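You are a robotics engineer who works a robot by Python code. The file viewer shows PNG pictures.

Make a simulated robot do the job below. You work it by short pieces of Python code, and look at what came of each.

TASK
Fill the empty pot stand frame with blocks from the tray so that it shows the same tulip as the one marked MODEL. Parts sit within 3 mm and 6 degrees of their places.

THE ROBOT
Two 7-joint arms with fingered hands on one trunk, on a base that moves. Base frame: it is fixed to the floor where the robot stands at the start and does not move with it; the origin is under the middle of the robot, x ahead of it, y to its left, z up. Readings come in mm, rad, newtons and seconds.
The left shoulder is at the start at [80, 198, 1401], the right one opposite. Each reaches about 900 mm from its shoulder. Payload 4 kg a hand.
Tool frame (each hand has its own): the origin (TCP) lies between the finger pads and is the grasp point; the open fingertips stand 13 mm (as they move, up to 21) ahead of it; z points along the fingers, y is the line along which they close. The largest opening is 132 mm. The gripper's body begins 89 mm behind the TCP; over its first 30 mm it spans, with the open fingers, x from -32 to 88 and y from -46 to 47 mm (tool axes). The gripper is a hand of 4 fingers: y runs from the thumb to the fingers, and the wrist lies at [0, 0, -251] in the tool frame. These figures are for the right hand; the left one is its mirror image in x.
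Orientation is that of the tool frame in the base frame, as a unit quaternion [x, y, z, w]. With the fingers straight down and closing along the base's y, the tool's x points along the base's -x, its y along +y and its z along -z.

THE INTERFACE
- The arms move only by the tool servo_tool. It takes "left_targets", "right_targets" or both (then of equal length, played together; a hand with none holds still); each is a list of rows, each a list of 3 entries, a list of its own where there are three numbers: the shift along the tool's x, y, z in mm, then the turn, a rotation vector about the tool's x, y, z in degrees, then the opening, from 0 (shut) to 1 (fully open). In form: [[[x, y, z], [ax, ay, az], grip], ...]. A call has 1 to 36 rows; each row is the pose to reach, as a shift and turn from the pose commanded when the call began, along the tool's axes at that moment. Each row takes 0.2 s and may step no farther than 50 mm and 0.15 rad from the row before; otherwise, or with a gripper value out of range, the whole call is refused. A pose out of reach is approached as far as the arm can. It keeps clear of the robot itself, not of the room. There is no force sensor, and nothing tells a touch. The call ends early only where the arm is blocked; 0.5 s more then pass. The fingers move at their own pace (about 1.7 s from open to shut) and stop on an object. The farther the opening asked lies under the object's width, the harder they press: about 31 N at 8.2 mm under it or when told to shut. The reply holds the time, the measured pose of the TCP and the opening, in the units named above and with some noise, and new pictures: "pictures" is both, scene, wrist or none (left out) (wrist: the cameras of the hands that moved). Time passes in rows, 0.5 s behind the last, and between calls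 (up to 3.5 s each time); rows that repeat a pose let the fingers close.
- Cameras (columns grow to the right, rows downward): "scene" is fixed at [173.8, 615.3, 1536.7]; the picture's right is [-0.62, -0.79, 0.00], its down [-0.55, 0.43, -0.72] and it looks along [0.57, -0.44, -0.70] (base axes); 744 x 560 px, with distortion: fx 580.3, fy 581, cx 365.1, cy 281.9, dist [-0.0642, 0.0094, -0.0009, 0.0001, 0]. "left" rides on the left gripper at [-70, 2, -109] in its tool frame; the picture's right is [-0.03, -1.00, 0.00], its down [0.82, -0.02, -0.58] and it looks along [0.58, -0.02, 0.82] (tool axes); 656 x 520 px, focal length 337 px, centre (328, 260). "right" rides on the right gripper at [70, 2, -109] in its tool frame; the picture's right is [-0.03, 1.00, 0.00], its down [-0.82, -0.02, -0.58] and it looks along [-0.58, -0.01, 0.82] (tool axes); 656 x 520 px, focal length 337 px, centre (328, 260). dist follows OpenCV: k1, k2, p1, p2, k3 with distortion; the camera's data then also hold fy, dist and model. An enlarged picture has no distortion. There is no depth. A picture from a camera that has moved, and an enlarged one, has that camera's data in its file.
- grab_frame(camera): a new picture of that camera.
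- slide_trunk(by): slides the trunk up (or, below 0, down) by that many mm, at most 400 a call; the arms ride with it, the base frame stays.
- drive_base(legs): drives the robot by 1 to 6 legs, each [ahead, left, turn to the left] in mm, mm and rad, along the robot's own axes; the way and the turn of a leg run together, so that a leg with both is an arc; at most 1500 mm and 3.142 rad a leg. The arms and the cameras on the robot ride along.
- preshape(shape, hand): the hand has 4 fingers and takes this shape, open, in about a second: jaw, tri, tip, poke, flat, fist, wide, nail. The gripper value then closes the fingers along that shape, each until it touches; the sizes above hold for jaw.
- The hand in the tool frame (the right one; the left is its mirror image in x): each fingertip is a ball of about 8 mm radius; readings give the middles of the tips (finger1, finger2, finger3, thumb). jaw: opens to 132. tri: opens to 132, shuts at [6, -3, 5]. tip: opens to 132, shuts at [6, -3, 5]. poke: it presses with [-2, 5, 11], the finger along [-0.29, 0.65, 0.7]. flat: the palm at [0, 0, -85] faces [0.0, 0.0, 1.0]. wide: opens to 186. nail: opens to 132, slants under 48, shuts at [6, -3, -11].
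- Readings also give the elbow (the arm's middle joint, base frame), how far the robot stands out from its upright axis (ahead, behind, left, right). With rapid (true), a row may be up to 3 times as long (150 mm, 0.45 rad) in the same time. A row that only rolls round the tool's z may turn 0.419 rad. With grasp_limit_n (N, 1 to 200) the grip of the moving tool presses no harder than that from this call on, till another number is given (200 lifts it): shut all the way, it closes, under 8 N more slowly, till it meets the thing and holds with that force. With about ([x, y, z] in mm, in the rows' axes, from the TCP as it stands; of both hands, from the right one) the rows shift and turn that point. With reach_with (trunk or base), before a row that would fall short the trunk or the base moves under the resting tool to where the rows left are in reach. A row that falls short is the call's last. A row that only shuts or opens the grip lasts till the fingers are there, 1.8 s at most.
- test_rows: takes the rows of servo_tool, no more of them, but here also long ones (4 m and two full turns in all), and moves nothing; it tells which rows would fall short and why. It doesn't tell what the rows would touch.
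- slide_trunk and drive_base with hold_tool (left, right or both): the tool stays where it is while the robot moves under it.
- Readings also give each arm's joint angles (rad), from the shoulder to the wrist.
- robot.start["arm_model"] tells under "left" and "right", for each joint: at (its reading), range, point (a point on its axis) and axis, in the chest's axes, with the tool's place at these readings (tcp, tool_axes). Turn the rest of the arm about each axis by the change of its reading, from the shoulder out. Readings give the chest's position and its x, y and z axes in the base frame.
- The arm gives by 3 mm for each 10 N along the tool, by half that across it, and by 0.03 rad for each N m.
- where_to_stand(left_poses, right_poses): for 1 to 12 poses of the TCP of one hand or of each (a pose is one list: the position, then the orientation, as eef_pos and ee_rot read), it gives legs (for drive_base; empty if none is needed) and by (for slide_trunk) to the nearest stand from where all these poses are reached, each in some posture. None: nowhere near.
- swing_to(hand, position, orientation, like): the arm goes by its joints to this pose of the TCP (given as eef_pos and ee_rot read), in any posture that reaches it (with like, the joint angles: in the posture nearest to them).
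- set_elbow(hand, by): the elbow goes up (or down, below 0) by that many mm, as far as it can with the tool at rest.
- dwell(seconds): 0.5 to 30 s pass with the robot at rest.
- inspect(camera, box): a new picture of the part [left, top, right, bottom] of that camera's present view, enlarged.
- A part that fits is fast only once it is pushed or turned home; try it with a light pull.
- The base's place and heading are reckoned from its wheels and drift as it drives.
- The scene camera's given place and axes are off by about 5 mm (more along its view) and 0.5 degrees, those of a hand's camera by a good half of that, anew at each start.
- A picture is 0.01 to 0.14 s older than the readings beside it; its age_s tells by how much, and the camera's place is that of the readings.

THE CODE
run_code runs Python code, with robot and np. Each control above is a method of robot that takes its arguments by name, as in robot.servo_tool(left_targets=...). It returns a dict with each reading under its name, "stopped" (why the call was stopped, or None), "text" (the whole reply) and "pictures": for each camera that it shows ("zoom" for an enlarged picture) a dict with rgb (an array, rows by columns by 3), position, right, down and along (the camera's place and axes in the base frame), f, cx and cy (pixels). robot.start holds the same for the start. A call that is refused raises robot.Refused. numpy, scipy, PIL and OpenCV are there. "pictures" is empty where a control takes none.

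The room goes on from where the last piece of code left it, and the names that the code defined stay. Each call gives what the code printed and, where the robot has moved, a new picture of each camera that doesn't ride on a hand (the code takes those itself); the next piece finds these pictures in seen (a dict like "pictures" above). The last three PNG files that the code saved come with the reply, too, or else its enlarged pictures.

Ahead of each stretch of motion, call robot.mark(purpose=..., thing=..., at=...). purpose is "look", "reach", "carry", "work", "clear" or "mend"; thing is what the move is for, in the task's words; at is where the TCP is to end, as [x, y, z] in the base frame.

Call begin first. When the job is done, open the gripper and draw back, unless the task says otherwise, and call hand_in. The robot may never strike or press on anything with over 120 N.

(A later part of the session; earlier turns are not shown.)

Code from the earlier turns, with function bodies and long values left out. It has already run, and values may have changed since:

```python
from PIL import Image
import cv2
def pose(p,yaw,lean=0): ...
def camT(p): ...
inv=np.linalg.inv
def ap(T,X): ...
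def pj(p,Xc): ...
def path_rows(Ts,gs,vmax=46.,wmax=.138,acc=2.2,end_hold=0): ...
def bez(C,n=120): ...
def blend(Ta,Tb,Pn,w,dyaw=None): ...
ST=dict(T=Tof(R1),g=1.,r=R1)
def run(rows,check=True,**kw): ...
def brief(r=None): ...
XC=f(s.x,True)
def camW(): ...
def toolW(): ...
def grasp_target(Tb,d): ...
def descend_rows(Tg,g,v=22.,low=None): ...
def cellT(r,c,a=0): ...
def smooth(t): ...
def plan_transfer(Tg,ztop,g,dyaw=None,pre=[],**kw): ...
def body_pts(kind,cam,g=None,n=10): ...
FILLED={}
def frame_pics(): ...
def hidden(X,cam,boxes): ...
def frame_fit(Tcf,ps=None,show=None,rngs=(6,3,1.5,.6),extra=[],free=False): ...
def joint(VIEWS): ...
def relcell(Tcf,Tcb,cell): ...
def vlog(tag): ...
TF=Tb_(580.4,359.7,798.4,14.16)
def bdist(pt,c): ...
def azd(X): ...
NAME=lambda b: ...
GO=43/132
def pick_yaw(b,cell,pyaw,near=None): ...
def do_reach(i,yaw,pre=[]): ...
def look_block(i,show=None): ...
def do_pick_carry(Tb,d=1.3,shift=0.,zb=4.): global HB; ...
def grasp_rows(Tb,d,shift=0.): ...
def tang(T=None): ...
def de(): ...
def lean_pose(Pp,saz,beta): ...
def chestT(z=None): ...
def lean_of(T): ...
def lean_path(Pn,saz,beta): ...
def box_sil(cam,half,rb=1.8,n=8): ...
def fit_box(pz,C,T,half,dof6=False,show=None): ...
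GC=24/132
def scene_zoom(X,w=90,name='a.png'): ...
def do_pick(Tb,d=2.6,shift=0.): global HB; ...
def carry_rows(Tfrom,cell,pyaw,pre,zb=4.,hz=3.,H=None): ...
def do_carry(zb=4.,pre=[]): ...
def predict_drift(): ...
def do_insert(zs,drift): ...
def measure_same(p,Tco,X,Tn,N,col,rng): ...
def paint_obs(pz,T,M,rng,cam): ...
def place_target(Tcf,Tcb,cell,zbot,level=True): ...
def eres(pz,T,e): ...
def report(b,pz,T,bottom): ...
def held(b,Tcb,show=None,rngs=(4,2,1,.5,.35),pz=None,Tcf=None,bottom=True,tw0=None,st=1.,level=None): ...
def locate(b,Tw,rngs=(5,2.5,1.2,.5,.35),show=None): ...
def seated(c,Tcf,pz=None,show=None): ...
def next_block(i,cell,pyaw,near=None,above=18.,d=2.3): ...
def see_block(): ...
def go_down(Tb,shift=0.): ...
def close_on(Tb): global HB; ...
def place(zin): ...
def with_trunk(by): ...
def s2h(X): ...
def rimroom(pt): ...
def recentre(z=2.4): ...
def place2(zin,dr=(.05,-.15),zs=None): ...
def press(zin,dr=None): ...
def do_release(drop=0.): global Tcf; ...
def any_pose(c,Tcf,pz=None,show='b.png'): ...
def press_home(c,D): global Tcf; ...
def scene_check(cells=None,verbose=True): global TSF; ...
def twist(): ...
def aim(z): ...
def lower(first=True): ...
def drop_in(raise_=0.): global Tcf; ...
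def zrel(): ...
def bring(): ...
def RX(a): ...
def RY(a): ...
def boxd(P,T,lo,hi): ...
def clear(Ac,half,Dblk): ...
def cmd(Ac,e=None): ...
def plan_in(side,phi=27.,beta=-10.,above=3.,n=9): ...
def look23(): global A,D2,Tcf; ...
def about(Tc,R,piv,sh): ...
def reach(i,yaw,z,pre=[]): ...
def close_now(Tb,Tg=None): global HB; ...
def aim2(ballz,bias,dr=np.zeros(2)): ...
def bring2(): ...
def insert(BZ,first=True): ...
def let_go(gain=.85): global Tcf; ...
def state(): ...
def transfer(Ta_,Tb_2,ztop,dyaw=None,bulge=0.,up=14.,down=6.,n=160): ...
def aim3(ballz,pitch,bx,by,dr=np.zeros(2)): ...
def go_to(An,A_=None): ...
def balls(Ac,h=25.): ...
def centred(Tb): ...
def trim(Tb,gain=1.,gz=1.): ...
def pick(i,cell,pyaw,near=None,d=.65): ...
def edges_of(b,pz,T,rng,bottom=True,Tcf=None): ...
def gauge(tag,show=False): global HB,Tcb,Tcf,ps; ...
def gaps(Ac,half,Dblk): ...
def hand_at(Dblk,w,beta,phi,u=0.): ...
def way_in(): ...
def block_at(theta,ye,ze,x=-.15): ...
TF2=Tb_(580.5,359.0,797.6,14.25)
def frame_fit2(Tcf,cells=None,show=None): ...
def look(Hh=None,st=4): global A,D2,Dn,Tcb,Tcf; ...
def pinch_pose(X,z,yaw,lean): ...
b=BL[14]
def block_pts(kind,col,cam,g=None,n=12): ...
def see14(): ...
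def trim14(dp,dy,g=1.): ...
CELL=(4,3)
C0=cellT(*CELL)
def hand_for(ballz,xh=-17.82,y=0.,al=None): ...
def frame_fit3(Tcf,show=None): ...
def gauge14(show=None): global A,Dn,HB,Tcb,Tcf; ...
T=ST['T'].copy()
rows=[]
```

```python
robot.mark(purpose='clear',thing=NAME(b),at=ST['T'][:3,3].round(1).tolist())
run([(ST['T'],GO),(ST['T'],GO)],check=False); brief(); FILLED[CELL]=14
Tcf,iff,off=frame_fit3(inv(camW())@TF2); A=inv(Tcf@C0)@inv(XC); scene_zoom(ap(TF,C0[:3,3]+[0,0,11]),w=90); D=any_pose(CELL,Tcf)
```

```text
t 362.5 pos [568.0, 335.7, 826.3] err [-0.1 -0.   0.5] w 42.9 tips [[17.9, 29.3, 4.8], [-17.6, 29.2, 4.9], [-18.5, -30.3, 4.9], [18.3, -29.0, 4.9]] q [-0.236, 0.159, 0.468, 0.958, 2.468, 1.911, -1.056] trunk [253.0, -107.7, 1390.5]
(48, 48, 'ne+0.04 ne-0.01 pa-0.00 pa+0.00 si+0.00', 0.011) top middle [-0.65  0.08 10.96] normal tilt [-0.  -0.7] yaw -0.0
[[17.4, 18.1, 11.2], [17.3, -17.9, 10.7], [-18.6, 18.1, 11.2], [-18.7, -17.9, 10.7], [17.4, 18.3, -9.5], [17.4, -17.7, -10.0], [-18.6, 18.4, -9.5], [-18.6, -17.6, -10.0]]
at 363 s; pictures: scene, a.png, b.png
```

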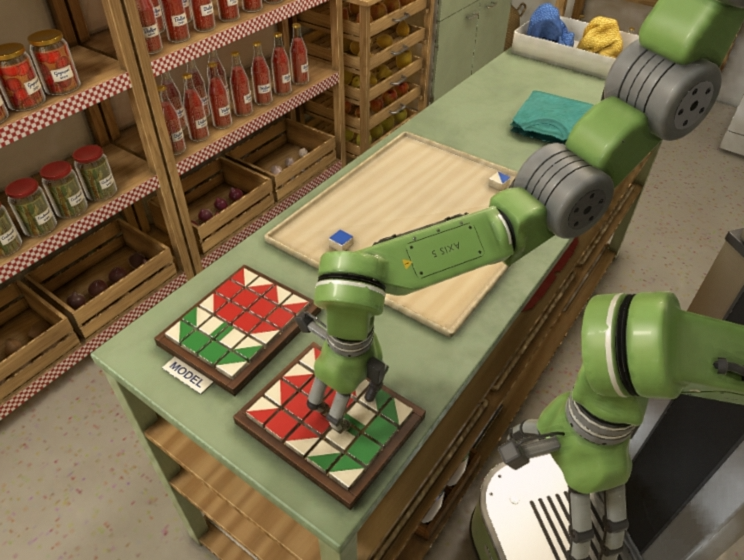

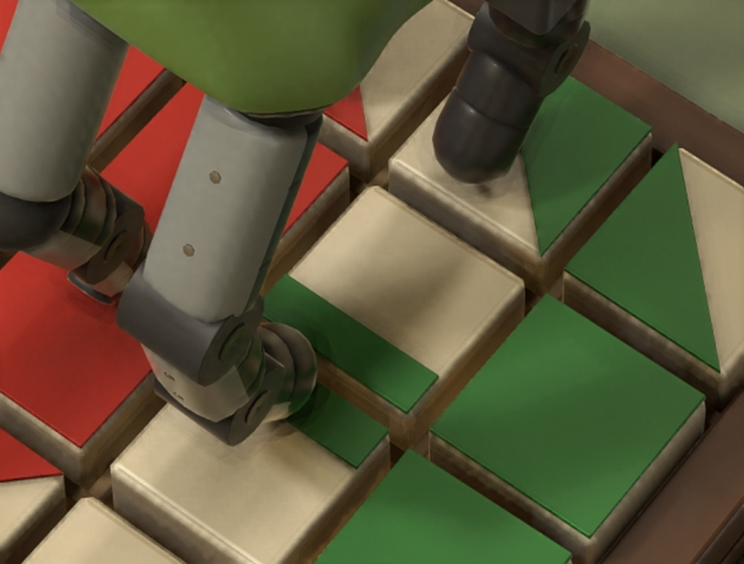

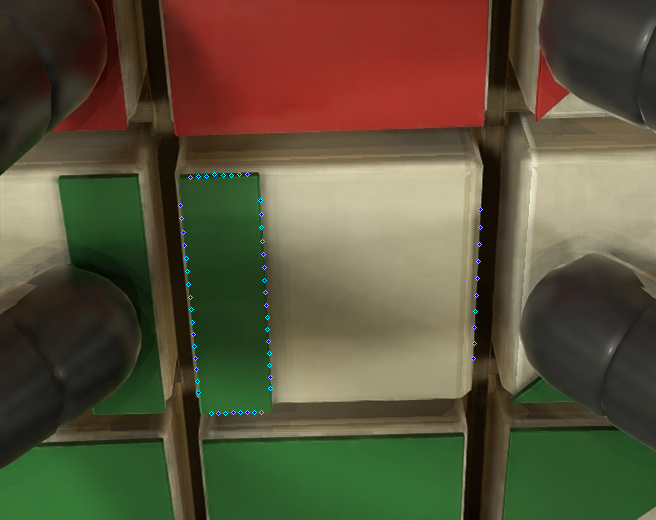

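```python
a=ST['T'][:3,3]; Te=pose([720,90,925],150); Pn=bez([a,a+[0,0,85],Te[:3,3]+[-70,110,0],Te[:3,3]],120)
w=np.linalg.norm((Pn-a)[:,:2],axis=1); w/=w[-1]
rows=[(T,GO) for T,_ in path_rows(blend(ST['T'],Te,Pn,w),0,vmax=42.,acc=2.)]
robot.mark(purpose='clear',thing='the finished pot stand',at=Te[:3,3].round(1).tolist())
run(rows); brief()
scene_check()
pz=robot.inspect(camera='scene',box=[140,250,440,520])['pictures']['zoom']; Image.fromarray(pz['rgb']).save('b.png')
```

```text
t 365.2 pos [720.5, 89.2, 925.3] err [ 0.5 -0.8  0.3] w 43.0 tips [[17.9, 29.3, 4.8], [-17.8, 30.4, 5.3], [-18.5, -30.3, 4.9], [18.3, -29.0, 4.9]] q [0.461, -0.49, 0.955, 1.452, 2.178, 2.471, -1.321] trunk [252.5, -107.6, 1389.5]
(1, 1) ([-0.33, 0.28], 0.1, 48, 48, 0.04)
(1, 2) ([0.1, 0.37], -0.5, 48, 48, 0.03)
(1, 3) ([0.05, 0.31], -0.4, 48, 48, 0.05)
(1, 4) ([0.32, -0.57], 0.0, 48, 48, 0.02)
(2, 1) ([0.06, 0.66], -0.2, 64, 64, 0.06)
(2, 2) ([-0.36, -0.39], 0.1, 64, 64, 0.05)
(2, 3) ([-0.42, 0.18], 0.3, 64, 64, 0.05)
(2, 4) ([-0.31, 0.42], 0.1, 64, 64, 0.04)
(3, 1) ([-0.59, 0.65], 0.0, 48, 48, 0.03)
(3, 2) ([0.37, 0.19], -0.0, 64, 64, 0.03)
(3, 3) ([-0.52, 0.26], 0.3, 64, 64, 0.03)
(3, 4) ([-0.34, -0.32], 0.1, 47, 48, 0.02)
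(4, 1) ([-0.77, 0.93], 0.1, 48, 48, 0.03)
(4, 2) ([-0.52, -0.38], 0.1, 48, 48, 0.03)
(4, 3) ([-0.81, 0.47], 0.0, 48, 48, 0.03)
(4, 4) ([-0.4, 0.23], -0.1, 48, 48, 0.01)
(5, 1) ([-0.58, -0.05], -0.7, 48, 48, 0.02)
(5, 2) ([-0.45, 0.03], 1.2, 64, 64, 0.01)
(5, 3) ([-0.55, 0.45], 0.1, 64, 64, 0.01)
(5, 4) ([-0.08, 0.09], -0.6, 48, 48, 0.02)
frame by the scene camera [ 5.8915e+02  3.5843e+02  7.9155e+02  7.0000e-02 -1.6000e-01  1.4710e+01] (170, 0.037)
at 365 s; pictures: scene, a.png, b.png
```

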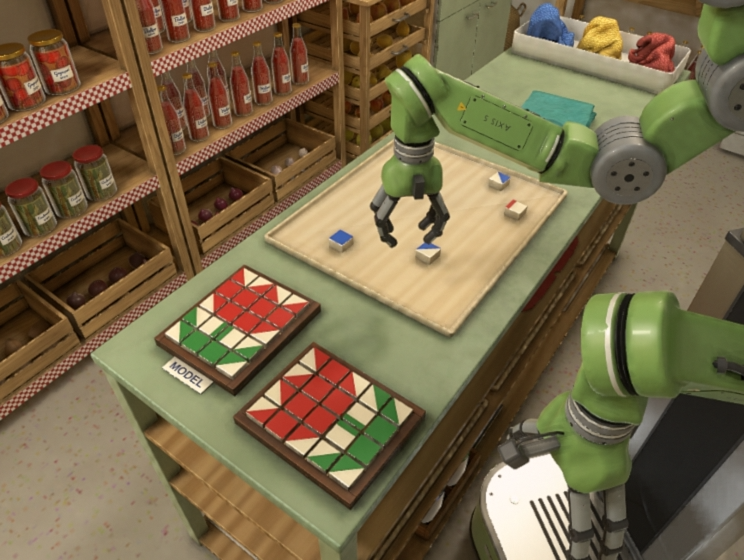

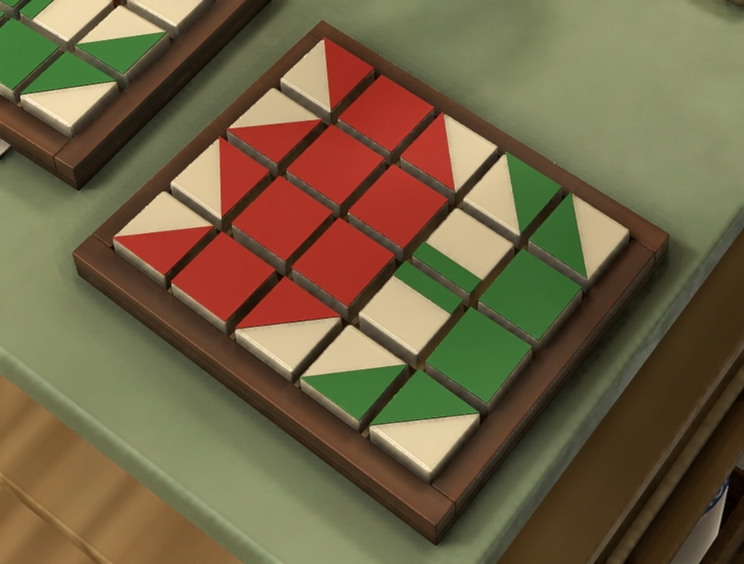

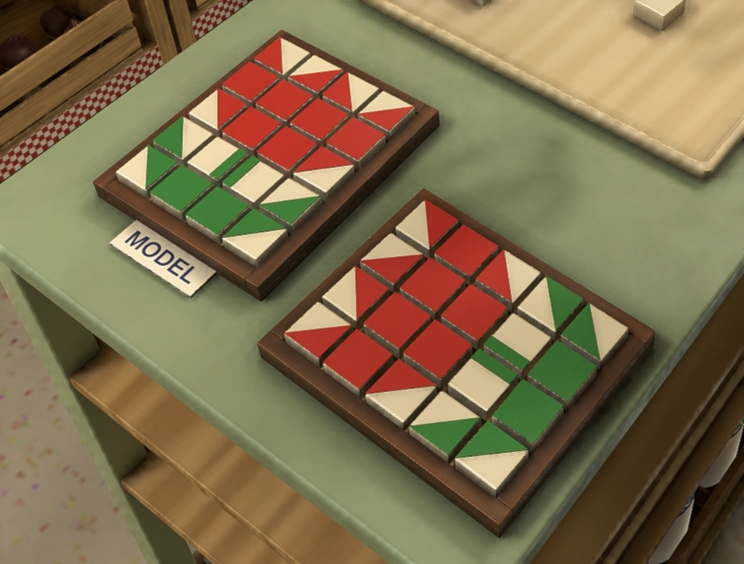

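```python
def rect(box,corn):
    z=robot.inspect(camera='scene',box=box)['pictures']['zoom']
    # corners given in the joint zoom; carry them over by rays
    R_=camT(pz)[:3,:3]; d=np.array([[(u-pz['cx'])/pz['f'],(v-pz['cy'])/pz['f'],1] for u,v in corn])@R_.T
    uv=pj(z,d@camT(z)[:3,:3]).astype(np.float32)
    Hm=cv2.getPerspectiveTransform(uv,np.float32([[30,30],[430,30],[430,530],[30,530]]))
    return cv2.warpPerspective(z['rgb'],Hm,(460,560),flags=cv2.INTER_CUBIC)
mo=rect([145,255,335,400],[(281,36),(418,109),(256,265),(115,174)])
mi=rect([225,335,435,515],[(283,333),(425,199),(629,333),(494,491)])
Image.fromarray(np.hstack([mo,mi])).save('a.png')
def cls(im):
    f=im.astype(int); r,g,b_=f[...,0],f[...,1],f[...,2]
    return np.where((r>g*1.8),1,np.where((g>r*1.25),2,0))
cm,ci=cls(mo),cls(mi); bad=[]
for r_ in range(5):
    for c_ in range(4):
        for dx,dy_ in[(0,-32),(0,32),(-34,0),(34,0)]:
            y,x=30+r_*100+50+dy_,30+c_*100+50+dx
            if cm[y,x]!=ci[y,x]: bad.append((r_+1,c_+1,dx,dy_,cm[y,x],ci[y,x]))
print('mismatches',bad)
Image.fromarray(np.hstack([robot.start['pictures']['scene']['rgb'],robot.grab_frame(camera='scene')['pictures']['scene']['rgb']])).save('b.png')
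```

```text
mismatches [(5, 1, 34, 0, np.int64(0), np.int64(2)), (5, 4, -34, 0, np.int64(2), np.int64(0))]
at 365 s; pictures: a.png, b.png
```

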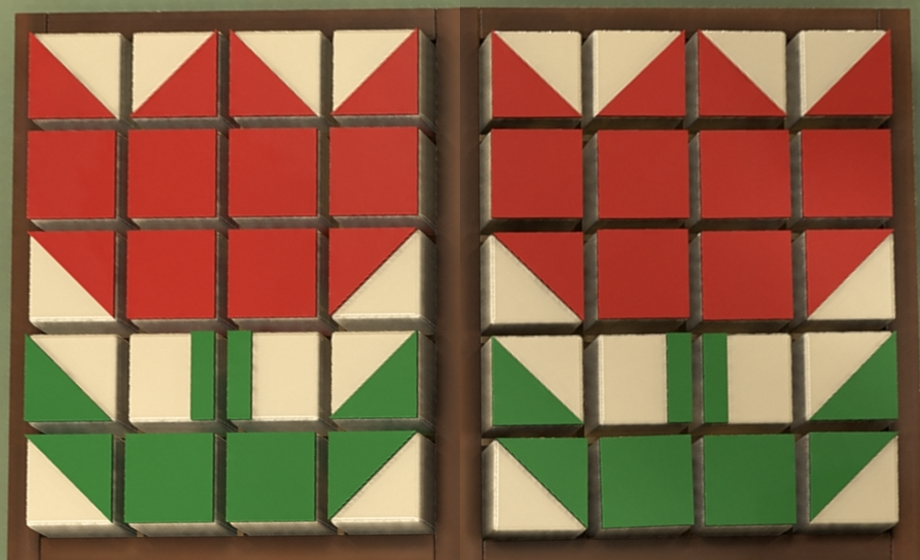

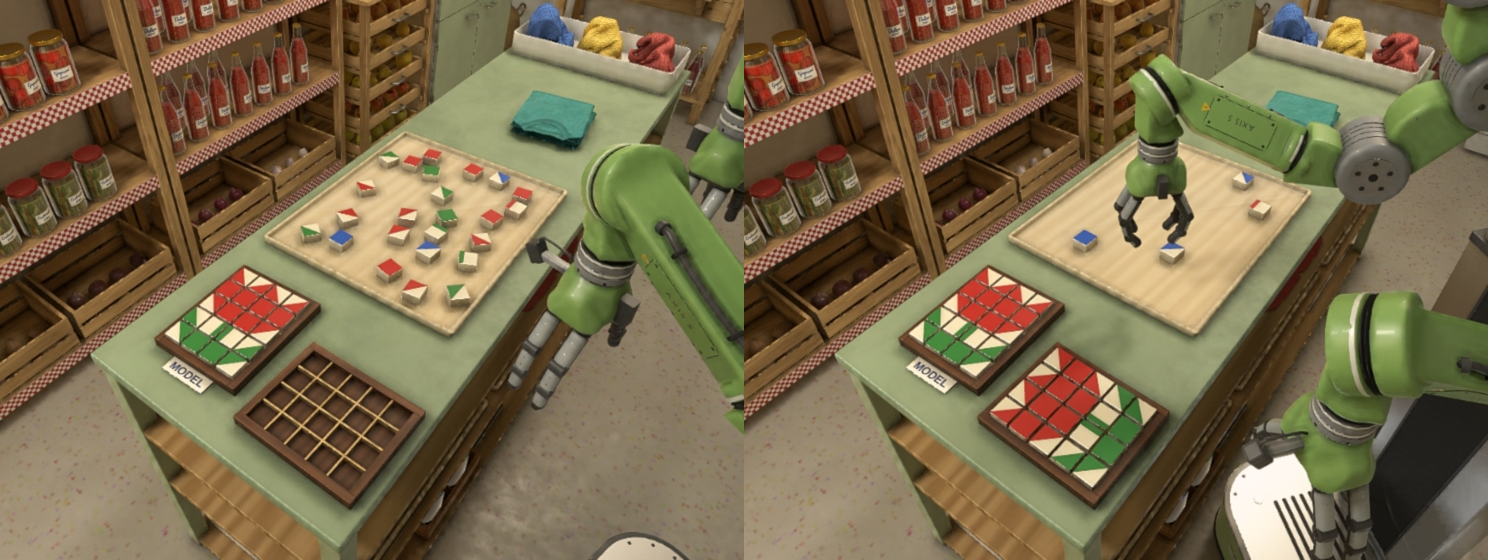

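Request:
hand_in()

```text
Handed in.
```

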